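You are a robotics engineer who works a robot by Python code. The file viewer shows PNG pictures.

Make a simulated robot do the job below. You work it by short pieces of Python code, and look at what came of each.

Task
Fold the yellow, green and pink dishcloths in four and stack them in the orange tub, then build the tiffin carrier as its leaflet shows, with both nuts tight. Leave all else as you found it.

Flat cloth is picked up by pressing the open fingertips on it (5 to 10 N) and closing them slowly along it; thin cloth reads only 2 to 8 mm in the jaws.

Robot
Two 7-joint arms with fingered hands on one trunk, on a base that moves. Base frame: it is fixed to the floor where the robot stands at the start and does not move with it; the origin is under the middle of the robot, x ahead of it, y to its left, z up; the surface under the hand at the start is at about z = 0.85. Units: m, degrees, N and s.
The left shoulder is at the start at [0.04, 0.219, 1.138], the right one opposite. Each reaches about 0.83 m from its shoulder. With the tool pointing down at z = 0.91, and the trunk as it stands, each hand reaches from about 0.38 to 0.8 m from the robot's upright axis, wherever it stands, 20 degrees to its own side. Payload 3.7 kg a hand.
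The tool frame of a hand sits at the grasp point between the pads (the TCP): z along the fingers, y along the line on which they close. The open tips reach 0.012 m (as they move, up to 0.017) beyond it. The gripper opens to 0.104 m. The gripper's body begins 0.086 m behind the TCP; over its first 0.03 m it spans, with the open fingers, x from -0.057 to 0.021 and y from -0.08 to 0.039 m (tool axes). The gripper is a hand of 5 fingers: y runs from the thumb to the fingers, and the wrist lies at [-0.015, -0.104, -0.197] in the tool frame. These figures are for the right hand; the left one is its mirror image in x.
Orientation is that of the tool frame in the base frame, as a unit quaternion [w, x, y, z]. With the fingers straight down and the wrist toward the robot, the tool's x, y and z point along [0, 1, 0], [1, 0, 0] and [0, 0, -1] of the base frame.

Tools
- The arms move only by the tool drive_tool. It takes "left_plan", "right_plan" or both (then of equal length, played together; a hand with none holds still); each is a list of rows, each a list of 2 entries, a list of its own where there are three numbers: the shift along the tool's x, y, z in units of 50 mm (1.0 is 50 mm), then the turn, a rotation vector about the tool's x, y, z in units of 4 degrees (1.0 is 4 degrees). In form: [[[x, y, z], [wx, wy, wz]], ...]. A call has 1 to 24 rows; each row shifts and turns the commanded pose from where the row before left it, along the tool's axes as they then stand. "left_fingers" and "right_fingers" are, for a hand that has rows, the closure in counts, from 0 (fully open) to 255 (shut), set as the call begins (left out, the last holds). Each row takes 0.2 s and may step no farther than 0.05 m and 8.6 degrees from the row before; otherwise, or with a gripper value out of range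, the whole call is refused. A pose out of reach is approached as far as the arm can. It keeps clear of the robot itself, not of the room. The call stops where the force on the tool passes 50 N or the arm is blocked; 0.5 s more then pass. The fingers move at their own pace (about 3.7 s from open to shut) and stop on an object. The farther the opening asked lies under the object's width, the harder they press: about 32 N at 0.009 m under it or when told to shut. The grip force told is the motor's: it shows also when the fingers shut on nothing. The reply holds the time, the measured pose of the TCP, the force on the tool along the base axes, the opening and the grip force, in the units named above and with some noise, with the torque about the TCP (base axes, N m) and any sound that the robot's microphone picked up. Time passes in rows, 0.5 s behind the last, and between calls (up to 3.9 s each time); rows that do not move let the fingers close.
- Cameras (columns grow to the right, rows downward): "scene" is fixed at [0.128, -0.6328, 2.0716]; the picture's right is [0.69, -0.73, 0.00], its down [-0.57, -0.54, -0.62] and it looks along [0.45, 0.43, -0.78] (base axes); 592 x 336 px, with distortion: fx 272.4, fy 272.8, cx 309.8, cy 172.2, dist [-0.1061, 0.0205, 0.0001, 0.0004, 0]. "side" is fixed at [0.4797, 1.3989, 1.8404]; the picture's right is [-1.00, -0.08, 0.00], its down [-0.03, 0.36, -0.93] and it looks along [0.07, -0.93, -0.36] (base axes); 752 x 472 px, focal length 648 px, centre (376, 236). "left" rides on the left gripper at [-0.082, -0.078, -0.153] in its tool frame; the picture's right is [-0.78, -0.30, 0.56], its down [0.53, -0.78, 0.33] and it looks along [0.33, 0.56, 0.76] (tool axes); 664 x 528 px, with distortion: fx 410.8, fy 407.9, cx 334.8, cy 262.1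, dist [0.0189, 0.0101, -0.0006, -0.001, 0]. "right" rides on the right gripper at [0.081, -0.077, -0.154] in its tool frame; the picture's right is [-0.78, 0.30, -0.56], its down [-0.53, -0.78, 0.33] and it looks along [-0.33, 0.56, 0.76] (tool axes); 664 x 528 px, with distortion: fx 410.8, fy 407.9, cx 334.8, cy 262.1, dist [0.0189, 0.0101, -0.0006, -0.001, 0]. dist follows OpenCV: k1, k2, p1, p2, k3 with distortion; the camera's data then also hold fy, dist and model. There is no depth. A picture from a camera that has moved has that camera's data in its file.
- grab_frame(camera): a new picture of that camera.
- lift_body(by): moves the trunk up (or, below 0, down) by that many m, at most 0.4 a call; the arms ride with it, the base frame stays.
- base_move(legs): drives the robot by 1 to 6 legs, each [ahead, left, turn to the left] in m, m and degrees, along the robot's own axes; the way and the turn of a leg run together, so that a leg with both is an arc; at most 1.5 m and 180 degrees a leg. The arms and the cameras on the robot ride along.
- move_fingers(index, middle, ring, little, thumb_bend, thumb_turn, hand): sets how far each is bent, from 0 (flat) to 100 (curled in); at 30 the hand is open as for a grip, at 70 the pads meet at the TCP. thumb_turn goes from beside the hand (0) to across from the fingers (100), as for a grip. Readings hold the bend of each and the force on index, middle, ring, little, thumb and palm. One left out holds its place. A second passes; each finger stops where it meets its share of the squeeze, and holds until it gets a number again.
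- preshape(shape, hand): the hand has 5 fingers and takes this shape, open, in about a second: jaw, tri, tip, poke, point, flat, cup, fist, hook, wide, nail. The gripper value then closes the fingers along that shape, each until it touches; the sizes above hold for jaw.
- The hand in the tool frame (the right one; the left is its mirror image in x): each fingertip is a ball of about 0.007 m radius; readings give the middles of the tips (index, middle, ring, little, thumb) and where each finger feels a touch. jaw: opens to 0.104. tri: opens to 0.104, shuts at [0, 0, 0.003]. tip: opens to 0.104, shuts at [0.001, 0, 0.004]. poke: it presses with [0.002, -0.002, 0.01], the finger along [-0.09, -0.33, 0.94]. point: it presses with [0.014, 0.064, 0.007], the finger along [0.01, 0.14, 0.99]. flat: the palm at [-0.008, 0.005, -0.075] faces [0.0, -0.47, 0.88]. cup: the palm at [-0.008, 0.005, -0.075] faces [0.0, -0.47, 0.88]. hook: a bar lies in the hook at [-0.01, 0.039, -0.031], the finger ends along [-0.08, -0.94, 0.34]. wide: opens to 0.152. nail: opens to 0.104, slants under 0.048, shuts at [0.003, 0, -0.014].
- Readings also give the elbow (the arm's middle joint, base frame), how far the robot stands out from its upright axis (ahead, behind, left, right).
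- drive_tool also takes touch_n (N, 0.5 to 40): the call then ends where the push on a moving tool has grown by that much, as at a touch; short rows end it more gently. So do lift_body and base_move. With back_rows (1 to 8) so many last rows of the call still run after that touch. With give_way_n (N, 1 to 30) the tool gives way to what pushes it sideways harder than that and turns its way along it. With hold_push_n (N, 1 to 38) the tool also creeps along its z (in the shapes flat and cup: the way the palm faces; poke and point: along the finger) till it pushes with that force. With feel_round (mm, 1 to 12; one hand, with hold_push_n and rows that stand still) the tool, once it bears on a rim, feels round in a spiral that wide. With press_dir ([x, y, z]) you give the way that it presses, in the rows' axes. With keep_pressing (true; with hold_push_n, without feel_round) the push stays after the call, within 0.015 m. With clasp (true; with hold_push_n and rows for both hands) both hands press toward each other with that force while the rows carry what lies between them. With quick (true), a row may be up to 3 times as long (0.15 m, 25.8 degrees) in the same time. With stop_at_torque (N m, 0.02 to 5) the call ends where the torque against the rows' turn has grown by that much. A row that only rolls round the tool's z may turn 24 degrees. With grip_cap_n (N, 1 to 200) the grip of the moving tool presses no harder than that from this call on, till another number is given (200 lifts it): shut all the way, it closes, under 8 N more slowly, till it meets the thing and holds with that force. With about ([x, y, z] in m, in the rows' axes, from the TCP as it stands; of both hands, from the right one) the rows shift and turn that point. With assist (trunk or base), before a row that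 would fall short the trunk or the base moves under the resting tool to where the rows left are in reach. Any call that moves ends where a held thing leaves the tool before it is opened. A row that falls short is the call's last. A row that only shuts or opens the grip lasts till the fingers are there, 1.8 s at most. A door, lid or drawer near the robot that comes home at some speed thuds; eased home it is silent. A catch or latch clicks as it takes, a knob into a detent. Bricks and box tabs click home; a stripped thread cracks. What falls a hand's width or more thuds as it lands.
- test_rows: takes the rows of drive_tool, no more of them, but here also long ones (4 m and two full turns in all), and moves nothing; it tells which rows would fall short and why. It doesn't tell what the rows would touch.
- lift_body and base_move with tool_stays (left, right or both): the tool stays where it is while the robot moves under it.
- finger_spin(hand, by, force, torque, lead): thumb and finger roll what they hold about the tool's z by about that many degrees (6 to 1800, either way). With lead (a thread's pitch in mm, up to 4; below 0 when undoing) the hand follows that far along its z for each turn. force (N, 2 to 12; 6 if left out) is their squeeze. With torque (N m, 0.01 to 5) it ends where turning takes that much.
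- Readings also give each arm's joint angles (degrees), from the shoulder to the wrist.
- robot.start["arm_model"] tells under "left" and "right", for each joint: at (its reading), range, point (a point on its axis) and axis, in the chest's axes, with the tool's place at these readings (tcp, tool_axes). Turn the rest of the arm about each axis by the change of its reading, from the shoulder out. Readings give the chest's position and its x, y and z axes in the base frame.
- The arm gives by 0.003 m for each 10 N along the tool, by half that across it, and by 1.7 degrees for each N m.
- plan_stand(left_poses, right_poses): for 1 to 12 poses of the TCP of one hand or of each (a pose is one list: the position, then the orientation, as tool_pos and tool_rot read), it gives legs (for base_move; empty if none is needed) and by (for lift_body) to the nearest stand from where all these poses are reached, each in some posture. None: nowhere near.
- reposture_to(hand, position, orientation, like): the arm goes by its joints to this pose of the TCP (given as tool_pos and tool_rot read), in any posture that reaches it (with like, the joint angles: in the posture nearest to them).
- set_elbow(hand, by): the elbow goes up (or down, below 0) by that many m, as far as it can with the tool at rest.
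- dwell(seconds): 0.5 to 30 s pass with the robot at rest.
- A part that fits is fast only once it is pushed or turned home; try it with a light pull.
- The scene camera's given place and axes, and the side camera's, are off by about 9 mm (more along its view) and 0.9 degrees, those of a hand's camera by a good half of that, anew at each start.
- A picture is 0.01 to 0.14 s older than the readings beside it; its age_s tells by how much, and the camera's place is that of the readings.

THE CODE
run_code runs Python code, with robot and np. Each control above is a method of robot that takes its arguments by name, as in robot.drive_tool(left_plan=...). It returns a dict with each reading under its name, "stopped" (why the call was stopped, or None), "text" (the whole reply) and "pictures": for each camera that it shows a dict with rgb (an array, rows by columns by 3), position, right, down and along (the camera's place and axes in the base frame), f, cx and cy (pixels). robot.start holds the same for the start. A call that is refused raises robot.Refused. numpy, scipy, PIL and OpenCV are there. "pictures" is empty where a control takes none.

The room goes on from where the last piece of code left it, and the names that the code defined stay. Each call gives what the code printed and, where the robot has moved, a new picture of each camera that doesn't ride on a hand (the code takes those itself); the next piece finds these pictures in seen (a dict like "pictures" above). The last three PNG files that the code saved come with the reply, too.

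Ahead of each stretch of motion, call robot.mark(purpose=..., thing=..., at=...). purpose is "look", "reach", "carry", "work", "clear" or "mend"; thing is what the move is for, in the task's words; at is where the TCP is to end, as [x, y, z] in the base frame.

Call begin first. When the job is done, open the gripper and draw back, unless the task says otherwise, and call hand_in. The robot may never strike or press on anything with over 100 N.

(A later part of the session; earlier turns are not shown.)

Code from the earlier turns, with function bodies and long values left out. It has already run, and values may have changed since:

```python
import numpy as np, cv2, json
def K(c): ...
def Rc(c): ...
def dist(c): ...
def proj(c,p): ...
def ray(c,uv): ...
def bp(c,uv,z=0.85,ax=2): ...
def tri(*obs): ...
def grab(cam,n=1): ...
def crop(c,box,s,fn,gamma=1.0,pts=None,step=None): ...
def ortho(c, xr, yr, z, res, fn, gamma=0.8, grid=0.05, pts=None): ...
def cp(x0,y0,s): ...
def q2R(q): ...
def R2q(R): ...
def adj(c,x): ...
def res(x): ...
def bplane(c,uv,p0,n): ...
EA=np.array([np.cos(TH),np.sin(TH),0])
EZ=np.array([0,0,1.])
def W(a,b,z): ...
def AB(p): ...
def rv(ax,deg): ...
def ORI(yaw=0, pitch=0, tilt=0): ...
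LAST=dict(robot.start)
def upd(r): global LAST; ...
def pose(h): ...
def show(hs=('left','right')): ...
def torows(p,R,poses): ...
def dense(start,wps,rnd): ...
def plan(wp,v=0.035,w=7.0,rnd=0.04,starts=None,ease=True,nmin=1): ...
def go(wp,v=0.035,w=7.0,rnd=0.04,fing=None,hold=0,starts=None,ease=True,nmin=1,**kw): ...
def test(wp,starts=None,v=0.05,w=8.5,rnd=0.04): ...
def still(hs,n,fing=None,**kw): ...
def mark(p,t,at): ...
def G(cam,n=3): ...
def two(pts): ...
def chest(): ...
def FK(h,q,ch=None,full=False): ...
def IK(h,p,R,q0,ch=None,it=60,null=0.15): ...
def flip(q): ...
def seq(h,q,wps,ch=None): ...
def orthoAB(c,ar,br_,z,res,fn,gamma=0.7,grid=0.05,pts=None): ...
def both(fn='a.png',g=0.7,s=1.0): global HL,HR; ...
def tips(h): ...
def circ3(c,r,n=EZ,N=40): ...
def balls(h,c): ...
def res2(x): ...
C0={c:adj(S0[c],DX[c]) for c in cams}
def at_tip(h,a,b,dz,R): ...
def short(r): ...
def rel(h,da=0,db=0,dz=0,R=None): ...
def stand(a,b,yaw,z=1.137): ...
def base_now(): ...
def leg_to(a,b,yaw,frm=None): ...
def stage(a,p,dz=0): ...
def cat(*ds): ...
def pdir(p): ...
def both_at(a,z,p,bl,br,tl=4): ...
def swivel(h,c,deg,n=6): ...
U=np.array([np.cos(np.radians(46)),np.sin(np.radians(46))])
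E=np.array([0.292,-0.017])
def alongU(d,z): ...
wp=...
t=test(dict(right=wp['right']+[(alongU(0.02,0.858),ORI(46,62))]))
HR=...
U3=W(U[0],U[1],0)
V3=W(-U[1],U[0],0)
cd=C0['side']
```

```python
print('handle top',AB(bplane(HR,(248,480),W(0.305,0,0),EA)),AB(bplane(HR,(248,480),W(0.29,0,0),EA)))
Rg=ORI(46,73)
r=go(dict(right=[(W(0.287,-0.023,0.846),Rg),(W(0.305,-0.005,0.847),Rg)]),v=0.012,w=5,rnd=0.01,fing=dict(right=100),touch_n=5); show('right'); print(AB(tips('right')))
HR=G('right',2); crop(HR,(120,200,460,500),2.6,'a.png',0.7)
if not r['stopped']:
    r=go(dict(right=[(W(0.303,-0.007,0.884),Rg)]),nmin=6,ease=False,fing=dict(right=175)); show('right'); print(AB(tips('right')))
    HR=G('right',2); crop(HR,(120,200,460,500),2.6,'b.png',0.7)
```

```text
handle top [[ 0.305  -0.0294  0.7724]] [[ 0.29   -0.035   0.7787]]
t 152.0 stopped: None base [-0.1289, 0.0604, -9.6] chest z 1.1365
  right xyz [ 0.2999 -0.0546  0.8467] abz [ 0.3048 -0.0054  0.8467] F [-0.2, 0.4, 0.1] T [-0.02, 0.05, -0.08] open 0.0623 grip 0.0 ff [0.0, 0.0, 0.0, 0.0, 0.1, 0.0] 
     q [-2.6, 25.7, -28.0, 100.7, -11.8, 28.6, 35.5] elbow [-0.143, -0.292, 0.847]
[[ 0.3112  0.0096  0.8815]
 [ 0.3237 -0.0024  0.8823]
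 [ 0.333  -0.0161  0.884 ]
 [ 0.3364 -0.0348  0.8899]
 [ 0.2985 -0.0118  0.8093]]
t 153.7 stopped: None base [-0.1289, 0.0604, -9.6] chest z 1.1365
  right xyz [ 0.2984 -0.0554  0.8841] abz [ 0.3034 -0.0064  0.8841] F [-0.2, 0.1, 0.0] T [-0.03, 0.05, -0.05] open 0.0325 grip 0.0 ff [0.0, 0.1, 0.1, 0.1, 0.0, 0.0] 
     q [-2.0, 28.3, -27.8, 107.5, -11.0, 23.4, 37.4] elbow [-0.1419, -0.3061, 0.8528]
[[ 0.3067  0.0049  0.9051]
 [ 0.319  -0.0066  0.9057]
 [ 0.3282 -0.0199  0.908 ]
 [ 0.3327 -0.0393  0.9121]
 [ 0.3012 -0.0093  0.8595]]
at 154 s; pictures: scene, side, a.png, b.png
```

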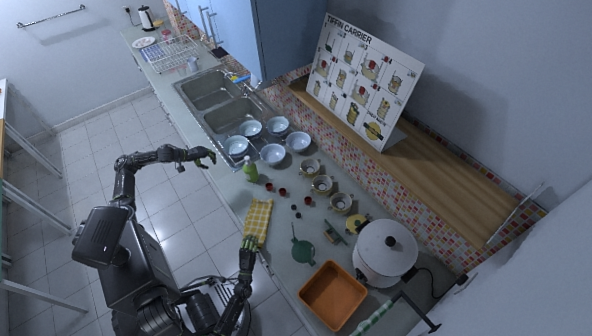

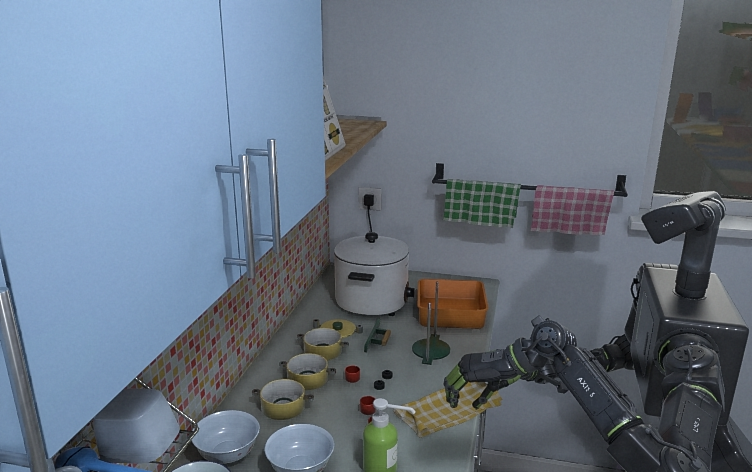

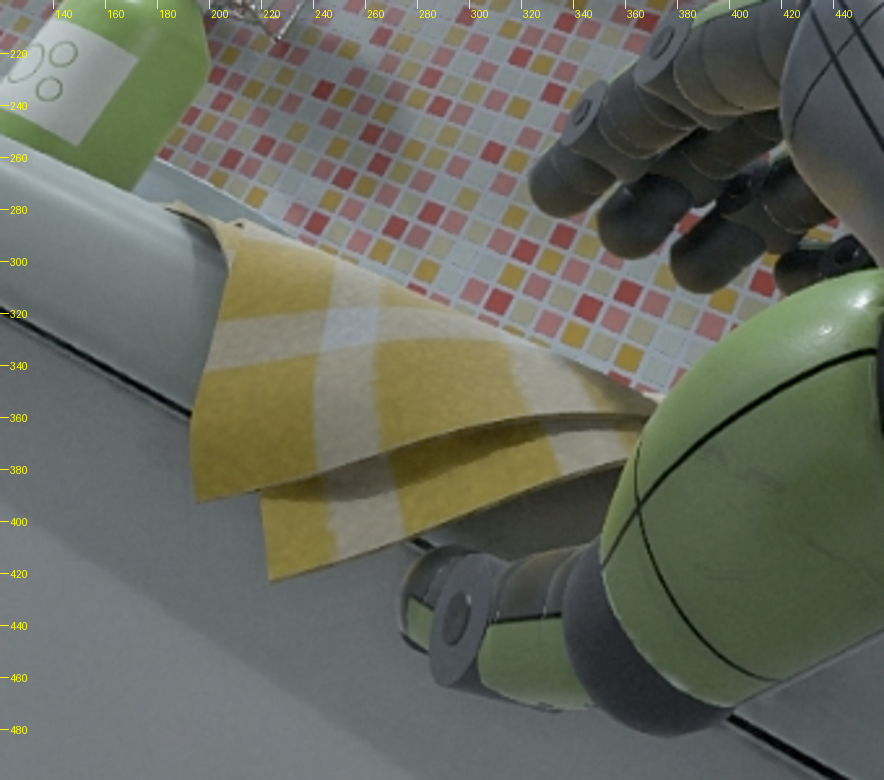

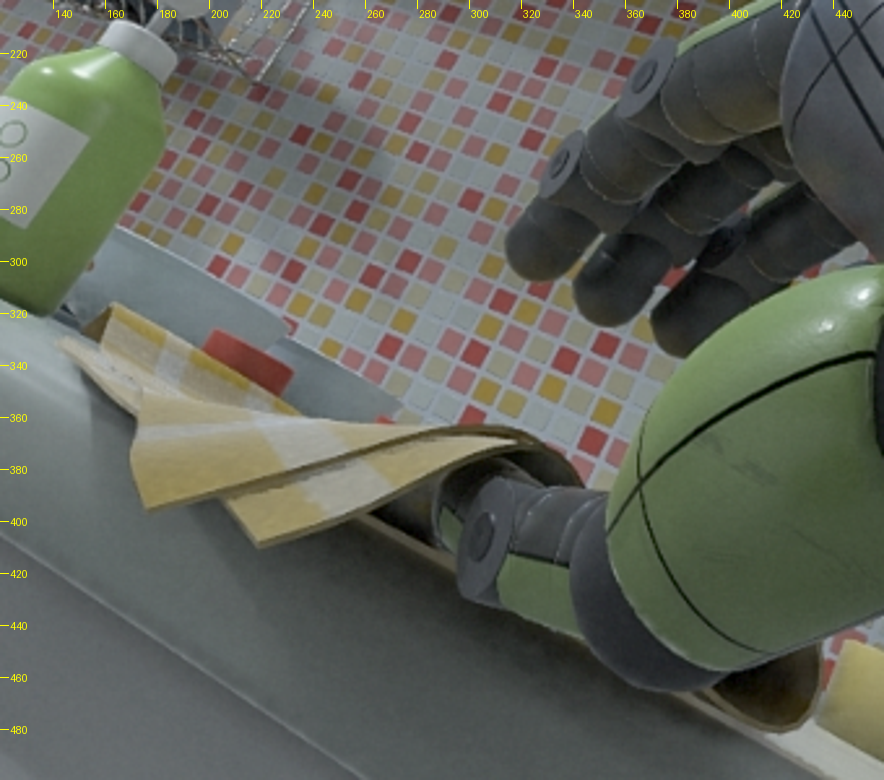

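```python
r=go(dict(right=[(W(0.3145,0.005,0.886),Rg)]),nmin=3,ease=False)
r=go(dict(right=[(W(0.3145,0.005,0.876),Rg)]),nmin=6,hold=2,ease=False,fing=dict(right=255),grip_cap_n=16); show('right'); print(LAST['right_fingertips'])
HR=G('right',2); crop(HR,(120,200,460,500),2.6,'a.png',0.7)
mark('work','yellow dishcloth',[0.345,-0.495,0.875])
wp=dict(right=[(W(0.335,0.025,0.93),ORI(46,55)),(W(0.37,0.06,1.04),ORI(42,30)),(W(0.385,0.06,1.135),ORI(30,15))])
t=test(wp)
if not short(t):
    r=go(wp,v=0.025,w=6); show('right'); print(LAST['right_fingertips'])
    HR=G('right',2); crop(HR,(0,0,664,528),1.3,'b.png',0.7); crop(G('side',5),(380,260,550,470),4,'c.png',0.7)
```

```text
t 156.9 stopped: None base [-0.1289, 0.0604, -9.6] chest z 1.1365
  right xyz [ 0.3112 -0.0457  0.8761] abz [0.3145 0.0052 0.8761] F [-0.1, 0.0, 0.1] T [-0.03, 0.05, -0.03] open 0.0 grip 15.7 ff [0.0, 0.1, 0.1, 0.1, 0.1, 0.0] 
     q [0.3, 26.1, -29.4, 104.1, -11.5, 23.8, 36.8] elbow [-0.1289, -0.2961, 0.8481]
[[0.0065, 0.0044, 0.0052], [-0.0108, 0.0024, 0.0054], [-0.0271, -0.0007, 0.0002], [-0.0424, 0.0019, -0.0116], [-0.0003, -0.0084, 0.0036]]
every row is in reach
right fingertips at the last pose, as now bent (base frame): [[0.394, 0.001, 1.132], [0.395, -0.013, 1.131], [0.399, -0.029, 1.135], [0.403, -0.044, 1.147], [0.384, -0.007, 1.129]]
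t 160.6 stopped: None base [-0.1289, 0.0604, -9.6] chest z 1.1366
  right xyz [ 0.3901 -0.0039  1.1345] abz [0.3856 0.0592 1.1345] F [0.0, 0.5, -0.3] T [-0.06, -0.01, -0.04] open 0.0 grip 15.9 ff [0.0, 0.0, 0.0, 0.0, 0.1, 0.0] 
     q [94.1, 22.3, -64.1, 101.0, 60.7, -80.1, 45.7] elbow [0.1519, -0.316, 1.167]
[[0.0028, 0.006, 0.0047], [-0.0126, 0.0015, 0.0048], [-0.0271, -0.0007, 0.0002], [-0.0424, 0.0019, -0.0116], [-0.0004, -0.0069, 0.004]]
at 163 s; pictures: scene, side, a.png, b.png, c.png
```

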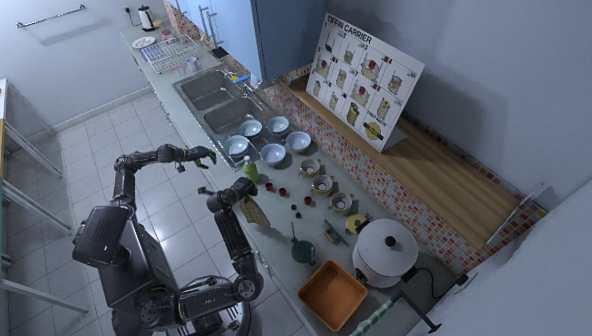

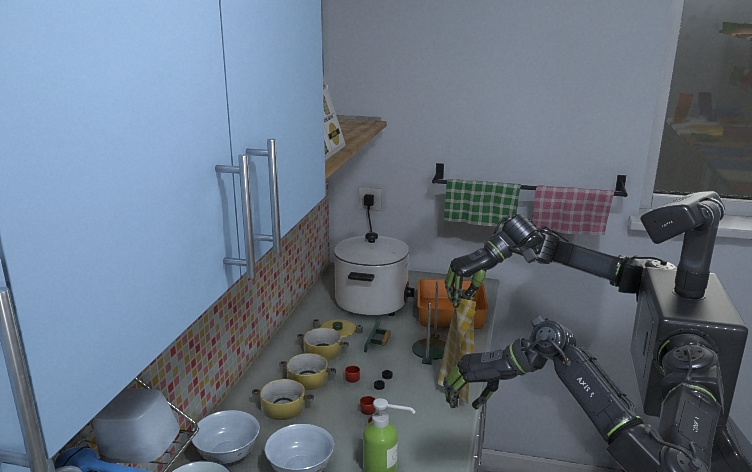

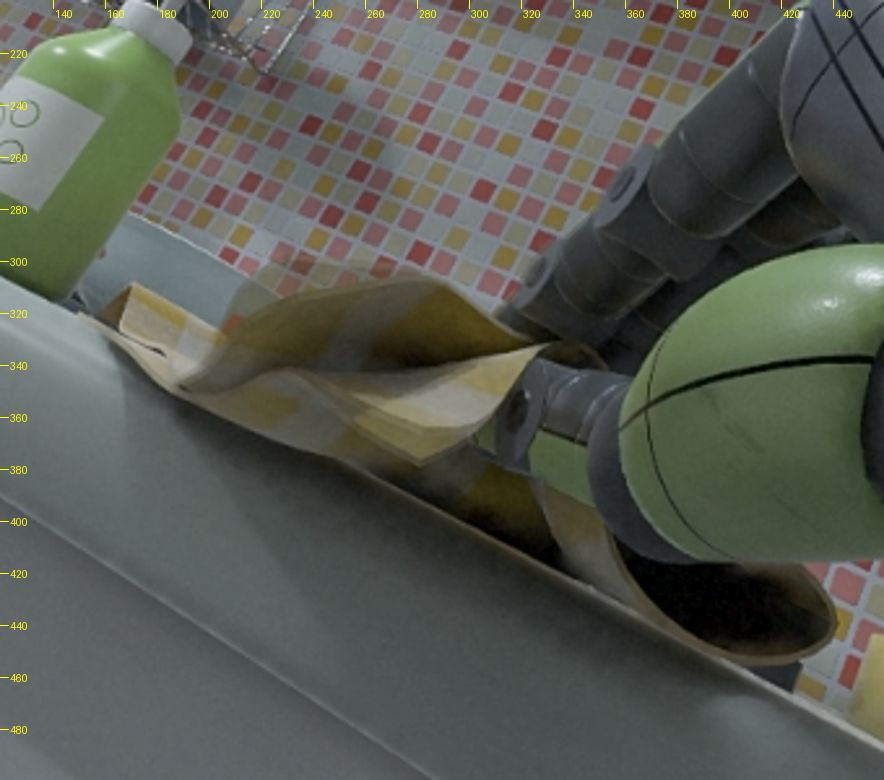

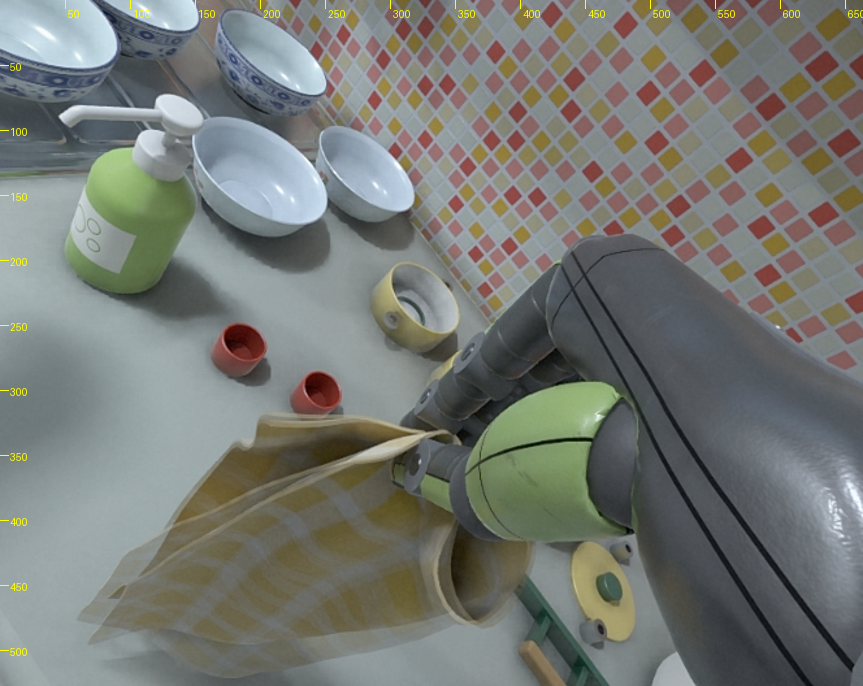

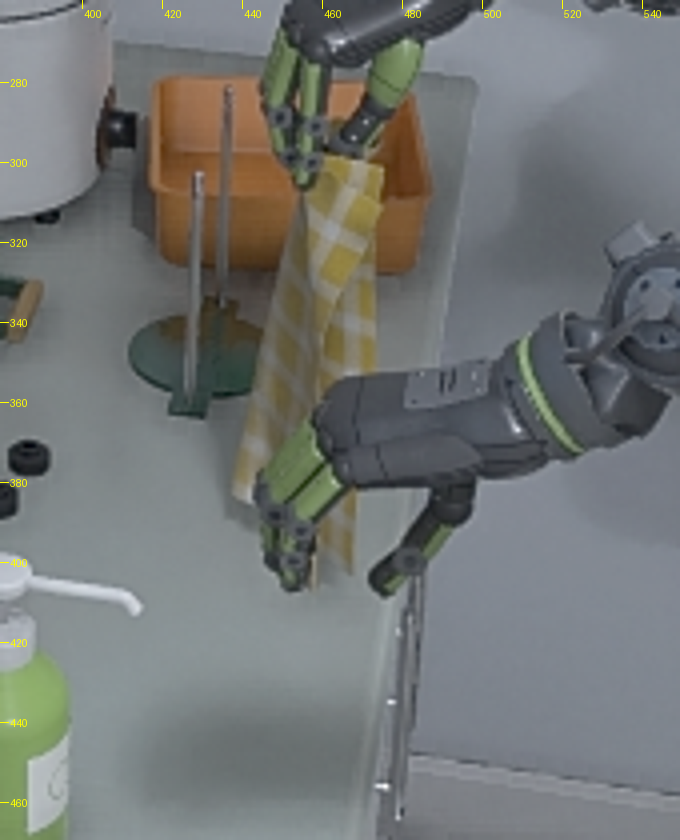

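```python
mark('carry','yellow dishcloth',[0.335,-0.495,1.15])
wp=dict(right=[(W(0.36,-0.08,1.19),ORI(15,8)),(W(0.36,-0.28,1.2),ORI(10,5)),(np.array([0.335,-0.497,1.195]),ORI(9.3,5)),(np.array([0.33,-0.497,1.135]),ORI(9.3,5))])
t=test(dict(right=wp['right']+[(np.array([0.465,-0.497,0.99]),ORI(9.3,20)),(np.array([0.345,-0.497,0.885]),ORI(9.3,0))]))
if not short(t):
    r=go(wp,v=0.028); show('right'); print(LAST['right_fingertips'])
```

```text
every row is in reach
right fingertips at the last pose, as now bent (base frame): [[0.35, -0.495, 0.881], [0.346, -0.509, 0.881], [0.344, -0.524, 0.886], [0.346, -0.54, 0.898], [0.337, -0.498, 0.882]]
t 168.2 stopped: None base [-0.1289, 0.0604, -9.6] chest z 1.1362
  right xyz [ 0.3293 -0.4961  1.1363] abz [ 0.4051 -0.4364  1.1363] F [0.3, 0.2, 0.0] T [-0.03, 0.04, 0.0] open 0.0 grip 15.9 ff [0.1, 0.1, 0.0, 0.1, 0.1, 0.1] 
     q [90.7, 64.6, -51.0, 72.5, 80.2, -85.9, -5.0] elbow [-0.0238, -0.4649, 1.1509]
[[0.0028, 0.006, 0.0047], [-0.0126, 0.0015, 0.0048], [-0.0271, -0.0007, 0.0002], [-0.0424, 0.0019, -0.0116], [-0.0004, -0.0069, 0.004]]
at 168 s; pictures: scene, side
```

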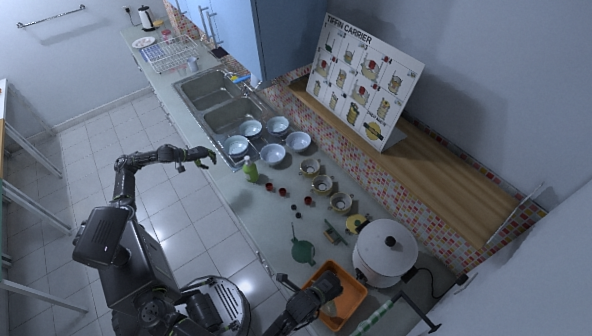

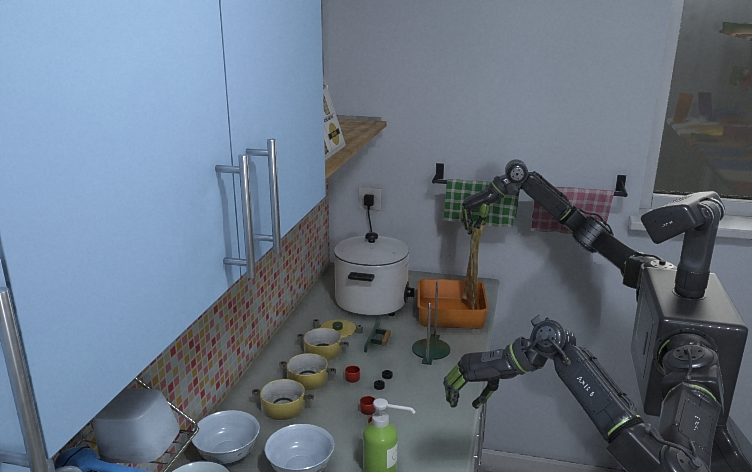

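```python
HR=G('right',2); crop(HR,(0,0,664,528),1.3,'a.png',0.7); SD=G('side',4); crop(SD,(390,190,550,340),6,'b.png',0.7); SC=G('scene',4); crop(SC,(280,230,400,336),8,'c.png',0.7)
```

```text
at 170 s; pictures: a.png, b.png, c.png
```

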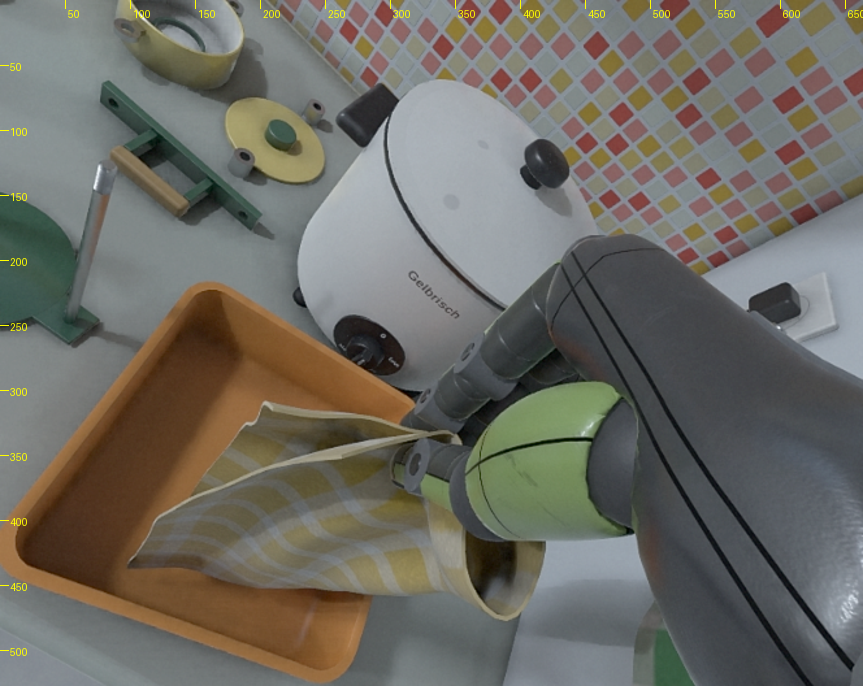

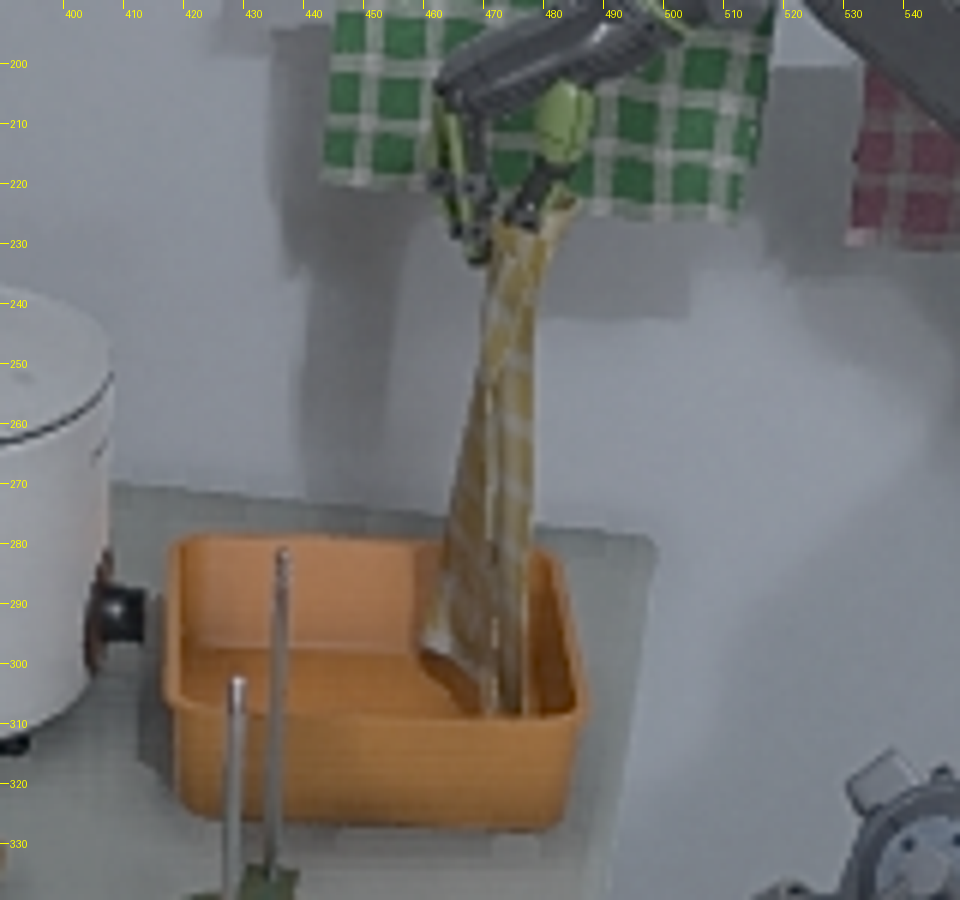

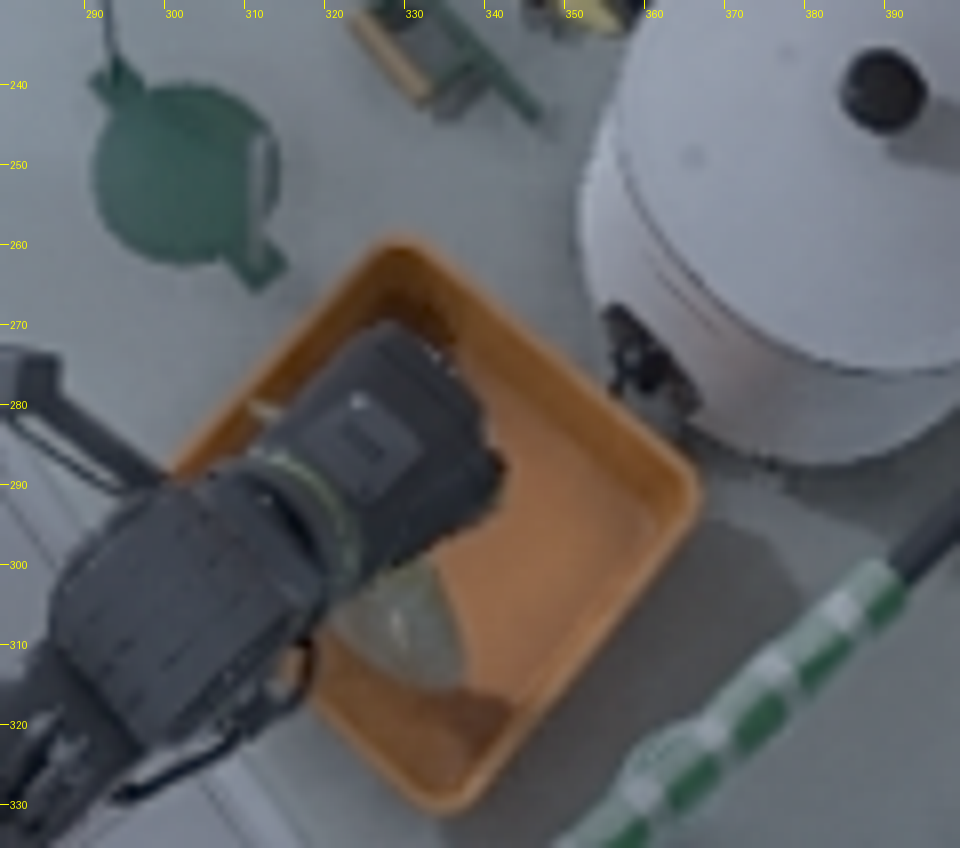

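```python
print('bottom right',tri((SD,(460.5,297.5)),(SC,(337,315))))
for z in (0.875,0.885): print('bottom edge',bp(HR,[(98,436),(140,437),(170,449),(220,452)],z))
print('rim',bp(HR,[(160,218),(2,425),(252,523),(80,300),(240,262),(120,482),(284,480)],0.922))
print('top corners', tri((HR,(203,310)),(SC,(311,280))))
ortho(HR,(0.24,0.56),(-0.66,-0.34),0.922,0.0004,'a.png',grid=0.02);
```

```text
bottom right (array([ 0.3428, -0.565 ,  0.8695]), array([0.0041, 0.0041]))
bottom edge [[ 0.2969 -0.4589  0.875 ]
 [ 0.3074 -0.4889  0.875 ]
 [ 0.3076 -0.5169  0.875 ]
 [ 0.3209 -0.5609  0.875 ]]
bottom edge [[ 0.2956 -0.4579  0.885 ]
 [ 0.3058 -0.4872  0.885 ]
 [ 0.306  -0.5145  0.885 ]
 [ 0.3189 -0.5574  0.885 ]]
rim [[ 0.4766 -0.3984  0.922 ]
 [ 0.2773 -0.3994  0.922 ]
 [ 0.274  -0.5929  0.922 ]
 [ 0.372  -0.3884  0.922 ]
 [ 0.4821 -0.4854  0.922 ]
 [ 0.2695 -0.4836  0.922 ]
 [ 0.3116 -0.6095  0.922 ]]
top corners (array([ 0.3162, -0.4421,  1.1294]), array([0.0006, 0.0006]))
at 170 s; pictures: a.png
```

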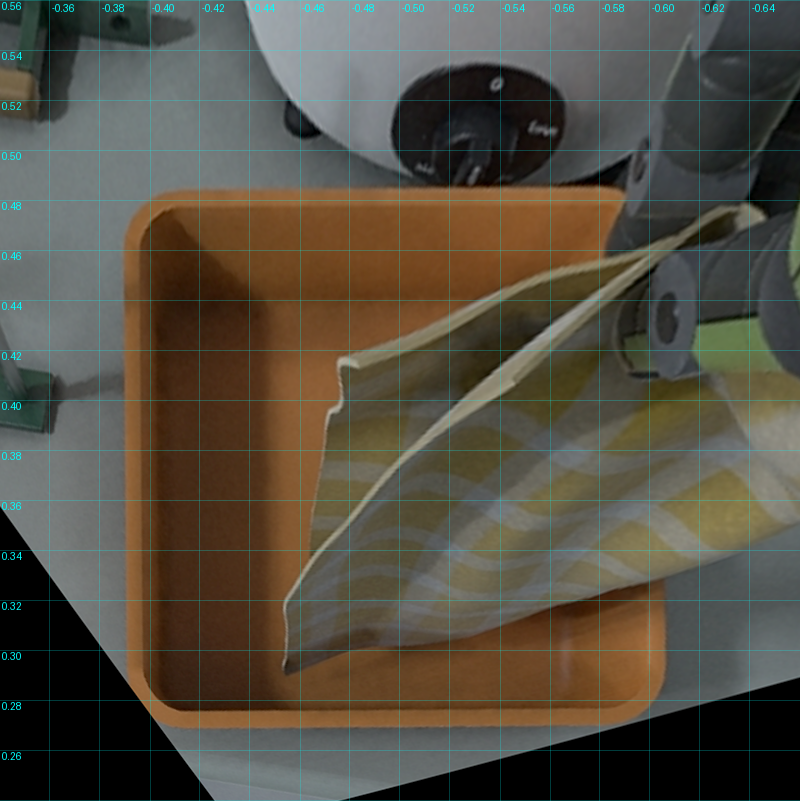

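```python
X=lambda x,y,z: np.array([x,y,z])
mark('work','yellow dishcloth',[0.33,-0.487,0.885])
wp=dict(right=[(X(0.325,-0.486,1.128),ORI(-4,3)),(X(0.36,-0.486,1.098),ORI(-4,5)),(X(0.42,-0.486,1.035),ORI(0,12))])
r=go(wp,v=0.013,w=4,rnd=0.015); show('right')
HR=G('right',2); crop(HR,(0,0,664,528),1.3,'a.png',0.7); SD=G('side',4); crop(SD,(390,210,550,340),6,'b.png',0.7); SC=G('scene',4); crop(SC,(280,230,400,336),8,'c.png',0.7)
```

```text
t 173.8 stopped: None base [-0.1289, 0.0604, -9.6] chest z 1.1371
  right xyz [ 0.4205 -0.4851  1.0353] abz [ 0.4934 -0.4108  1.0353] F [0.0, 0.1, -0.3] T [-0.03, 0.0, 0.01] open 0.0 grip 16.0 ff [0.1, 0.1, 0.0, 0.0, 0.1, 0.0] 
     q [77.6, 60.1, -56.0, 73.4, 69.3, -61.6, 9.6] elbow [-0.0019, -0.4548, 1.1109]
at 174 s; pictures: scene, side, a.png, b.png, c.png
```

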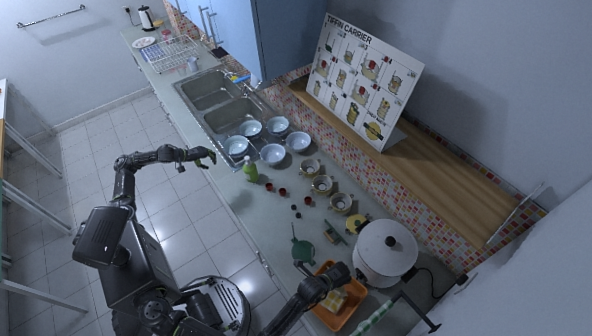

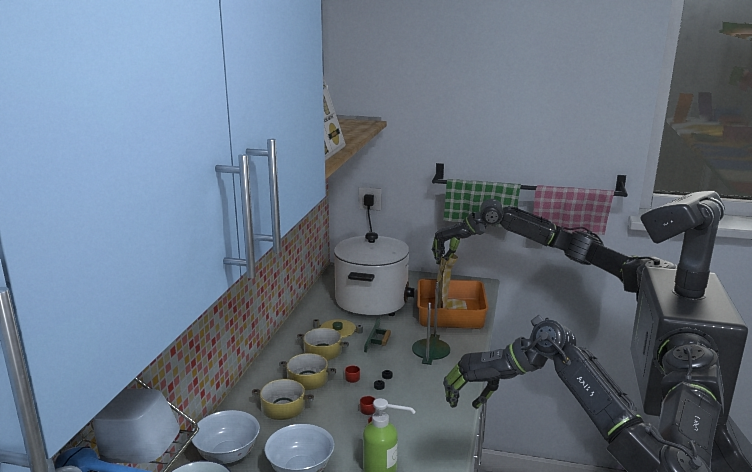

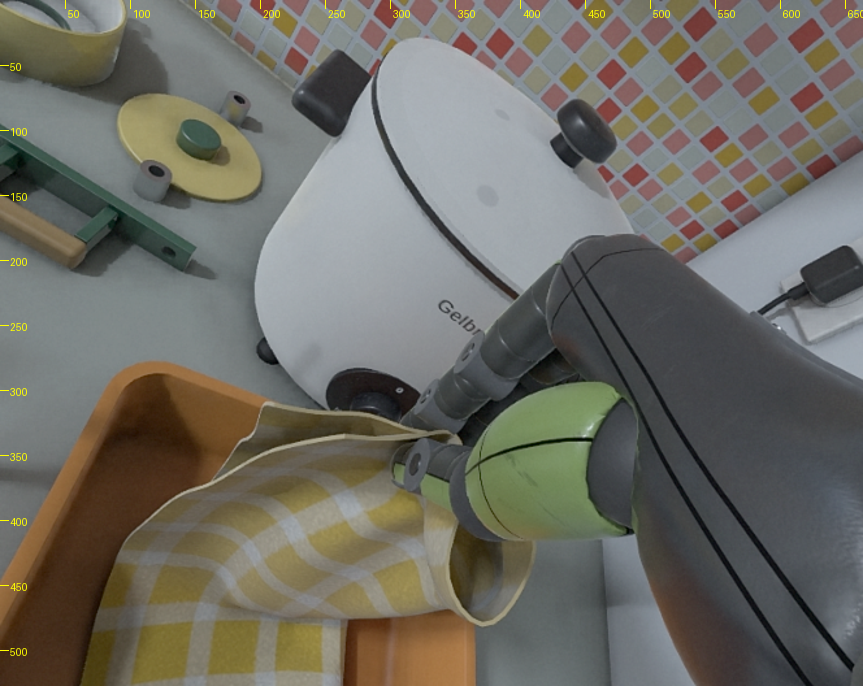

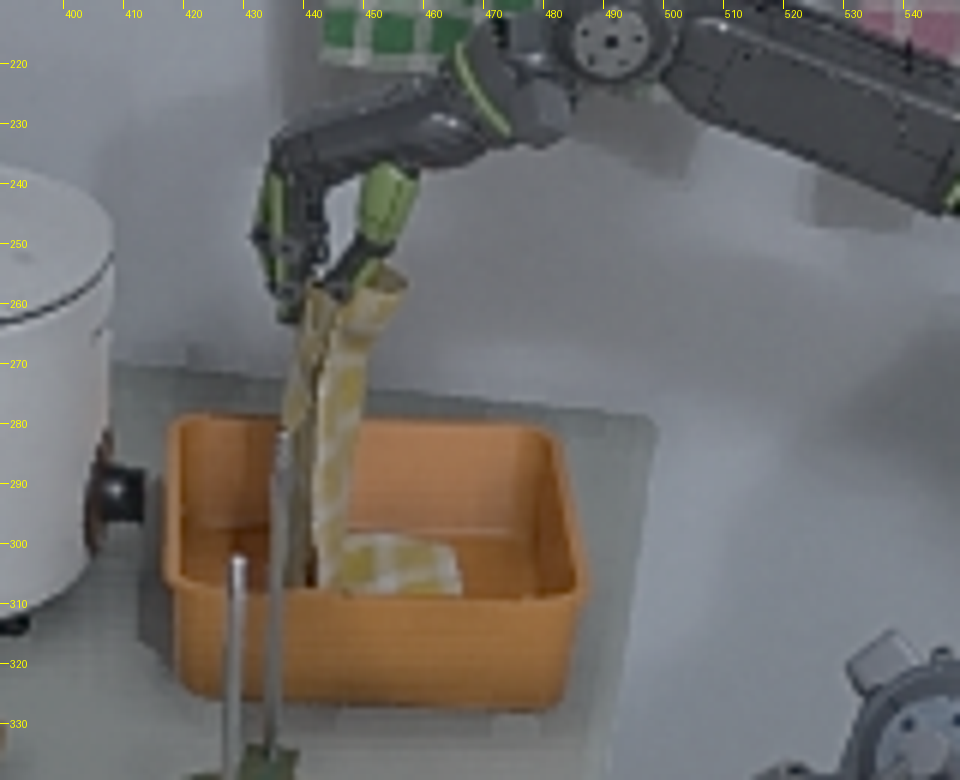

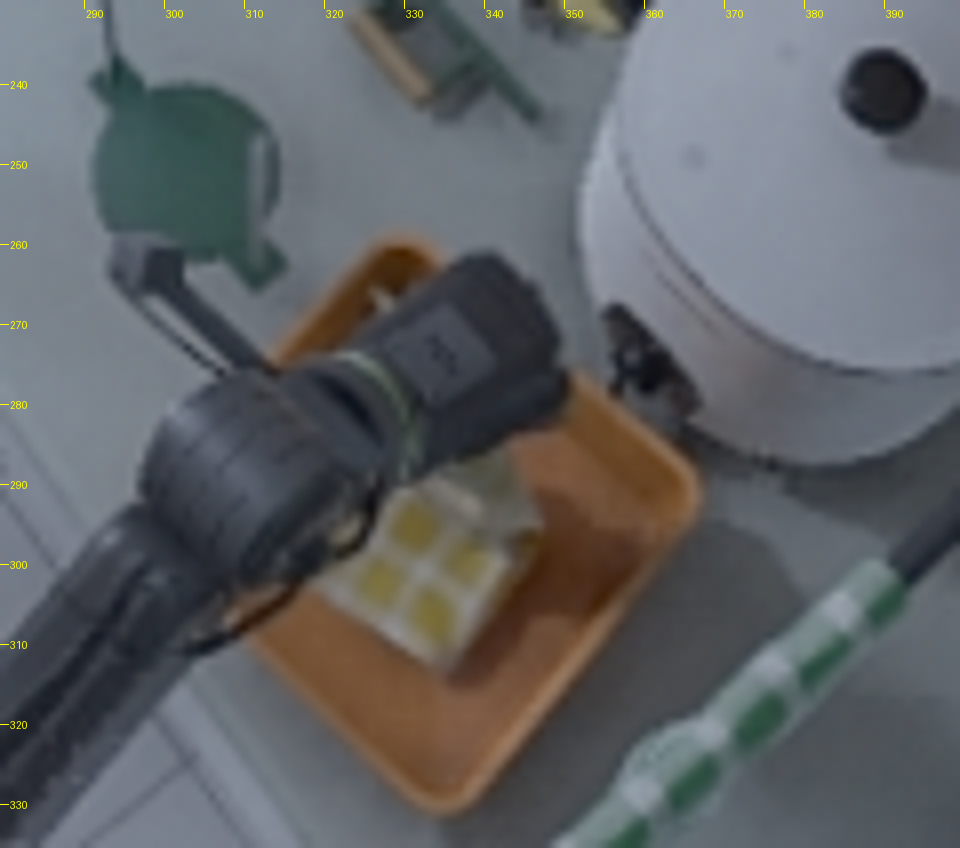

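```python
print(tri((SC,(335,312.8)),(SD,(465.5,301))), bp(SC,[(334.7,312.8),(319,302),(326,307.5)],0.858))
print(bp(HR,[(62,527),(75,470),(265,527),(266,478)],0.858))
ortho(SC,(0.24,0.56),(-0.66,-0.34),0.858,0.0005,'a.png',grid=0.02);ortho(HR,(0.24,0.56),(-0.66,-0.34),0.858,0.0005,'b.png',grid=0.02);
```

```text
(array([ 0.3354, -0.5519,  0.866 ]), array([0.0049, 0.0049])) [[ 0.3408 -0.5512  0.858 ]
 [ 0.3282 -0.4745  0.858 ]
 [ 0.3319 -0.5108  0.858 ]]
[[ 0.3583 -0.4357  0.858 ]
 [ 0.3862 -0.4301  0.858 ]
 [ 0.3709 -0.5633  0.858 ]
 [ 0.4019 -0.5585  0.858 ]]
at 174 s; pictures: a.png, b.png
```

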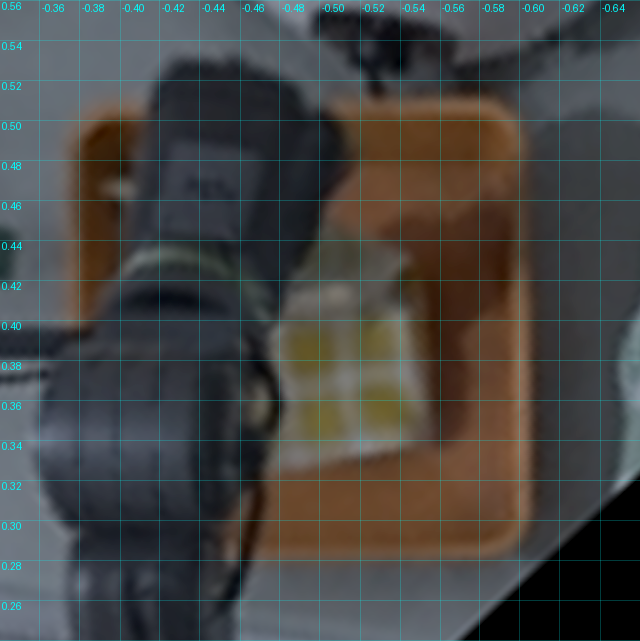

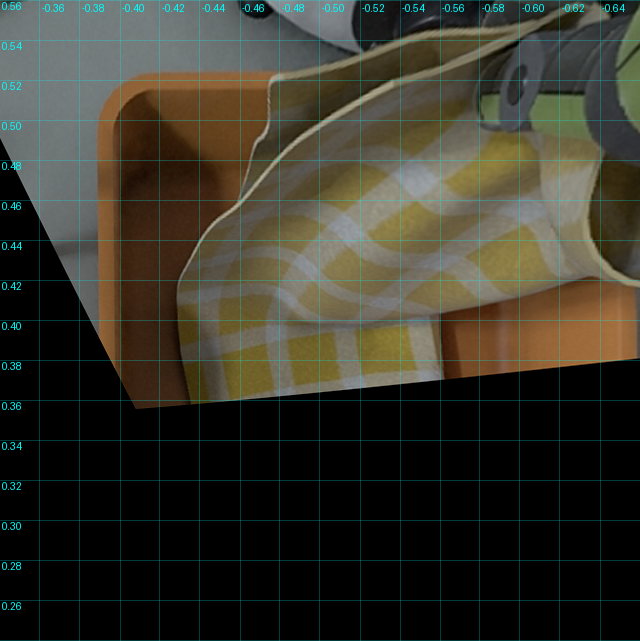

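```python
wp=dict(right=[(X(0.452,-0.481,0.985),ORI(10,18)),(X(0.405,-0.487,0.945),ORI(17,12)),(X(0.36,-0.494,0.908),ORI(18,6))])
r=go(wp,v=0.013,w=4,rnd=0.015); show('right')
HR=G('right',2); crop(HR,(0,0,664,528),1.3,'a.png',0.7); SD=G('side',4); crop(SD,(390,230,550,340),6,'b.png',0.7); ortho(HR,(0.24,0.56),(-0.66,-0.34),0.858,0.0005,'c.png',grid=0.02);
```

```text
t 177.4 stopped: None base [-0.1289, 0.0604, -9.6] chest z 1.137
  right xyz [ 0.3603 -0.4943  0.9081] abz [ 0.4354 -0.4296  0.9081] F [0.3, 0.3, -0.1] T [-0.04, 0.03, -0.02] open 0.0 grip 15.6 ff [0.1, 0.0, 0.1, 0.0, 0.1, 0.0] 
     q [60.3, 66.8, -54.2, 72.0, 91.6, -53.5, -21.9] elbow [-0.0481, -0.466, 1.0782]
at 177 s; pictures: scene, side, a.png, b.png, c.png
```

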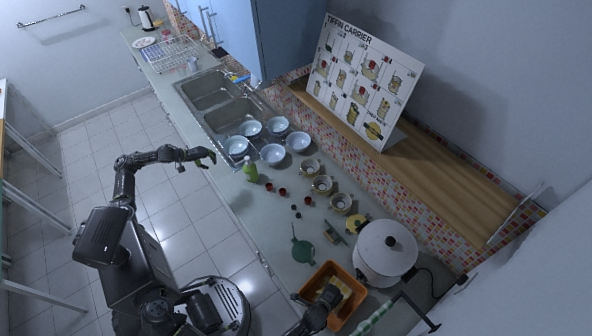

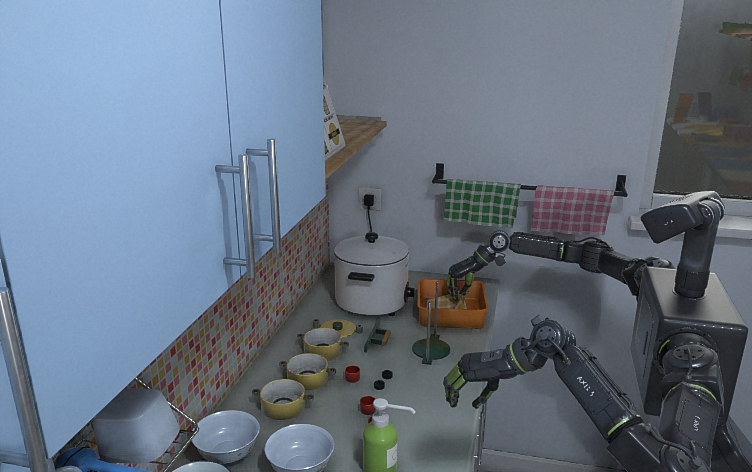

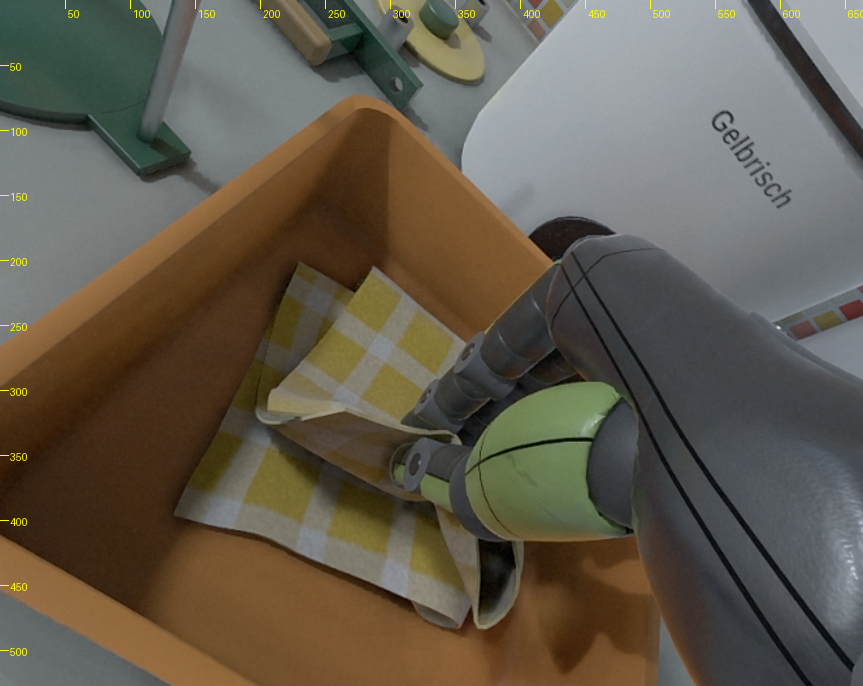

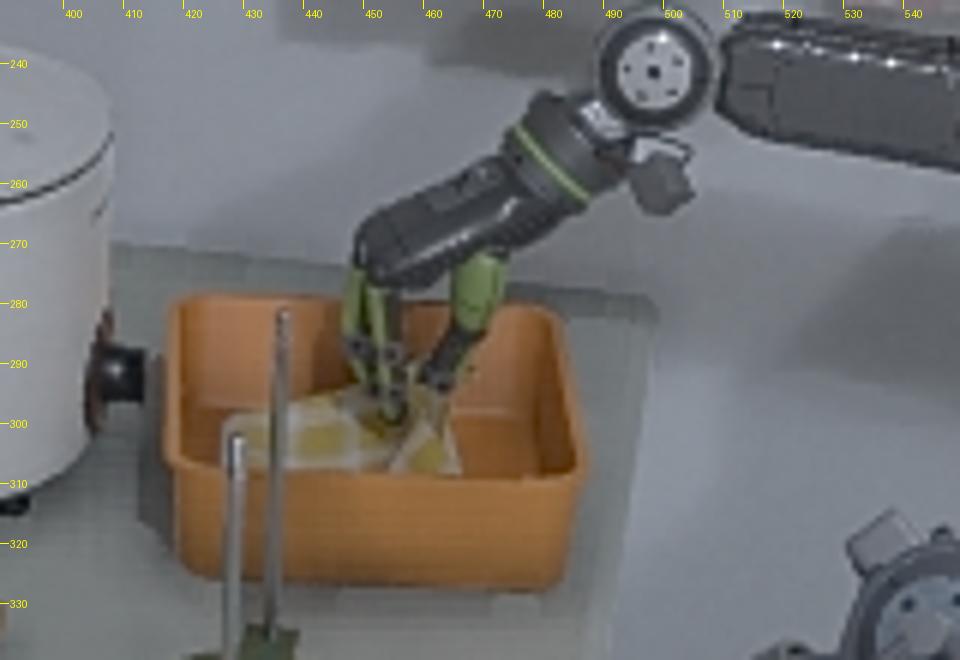

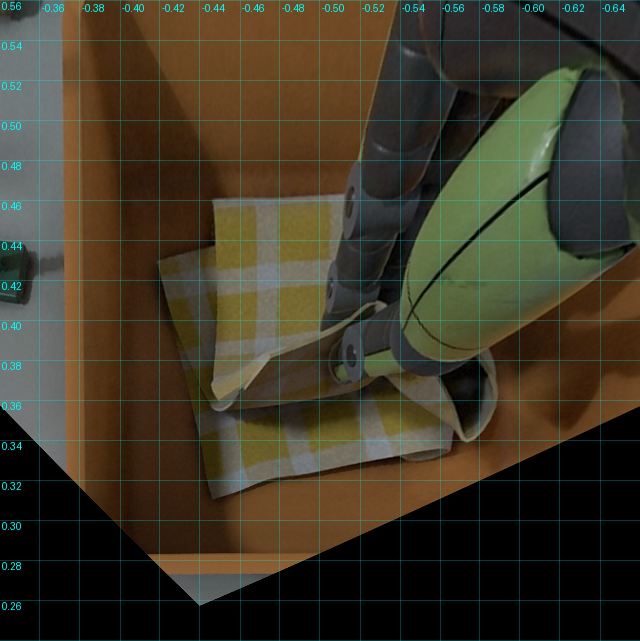

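```python
r=go(dict(right=[(X(0.338,-0.496,0.884),ORI(19,0))]),v=0.012,touch_n=6); show('right')
mark('clear','yellow dishcloth',[0.33,-0.48,1.03])
r=still('right',4,fing=dict(right=195))
r=go(dict(right=[(X(0.333,-0.497,0.915),ORI(19,0)),(X(0.33,-0.495,0.95),ORI(17,0)),(X(0.33,-0.47,1.04),ORI(10,0))]),v=0.018); show('right')
HR=G('right',2); crop(HR,(0,0,664,528),1.3,'a.png',0.7); SD=G('side',4); crop(SD,(390,230,550,340),6,'b.png',0.7); ortho(HR,(0.24,0.56),(-0.66,-0.34),0.865,0.0005,'c.png',grid=0.02);
```

```text
t 179.2 stopped: None base [-0.1289, 0.0604, -9.6] chest z 1.137
  right xyz [ 0.3381 -0.4961  0.8833] abz [ 0.4138 -0.4349  0.8833] F [0.2, 0.1, -0.1] T [-0.01, 0.01, -0.01] open 0.0 grip 16.1 ff [0.0, 0.1, 0.0, 0.0, 0.1, 0.0] 
     q [59.3, 67.4, -55.7, 72.5, 90.0, -56.6, -21.1] elbow [-0.0512, -0.467, 1.077]
t 183.3 stopped: None base [-0.1289, 0.0604, -9.6] chest z 1.137
  right xyz [ 0.3292 -0.47    1.0406] abz [ 0.4008 -0.4106  1.0406] F [0.0, 0.1, 0.0] T [-0.02, -0.01, -0.01] open 0.0241 grip 0.0 ff [0.0, 0.0, 0.1, 0.1, 0.0, 0.0] 
     q [78.2, 68.7, -53.9, 82.4, 81.5, -77.0, 0.4] elbow [-0.045, -0.4711, 1.122]
at 183 s; pictures: scene, side, a.png, b.png, c.png
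```

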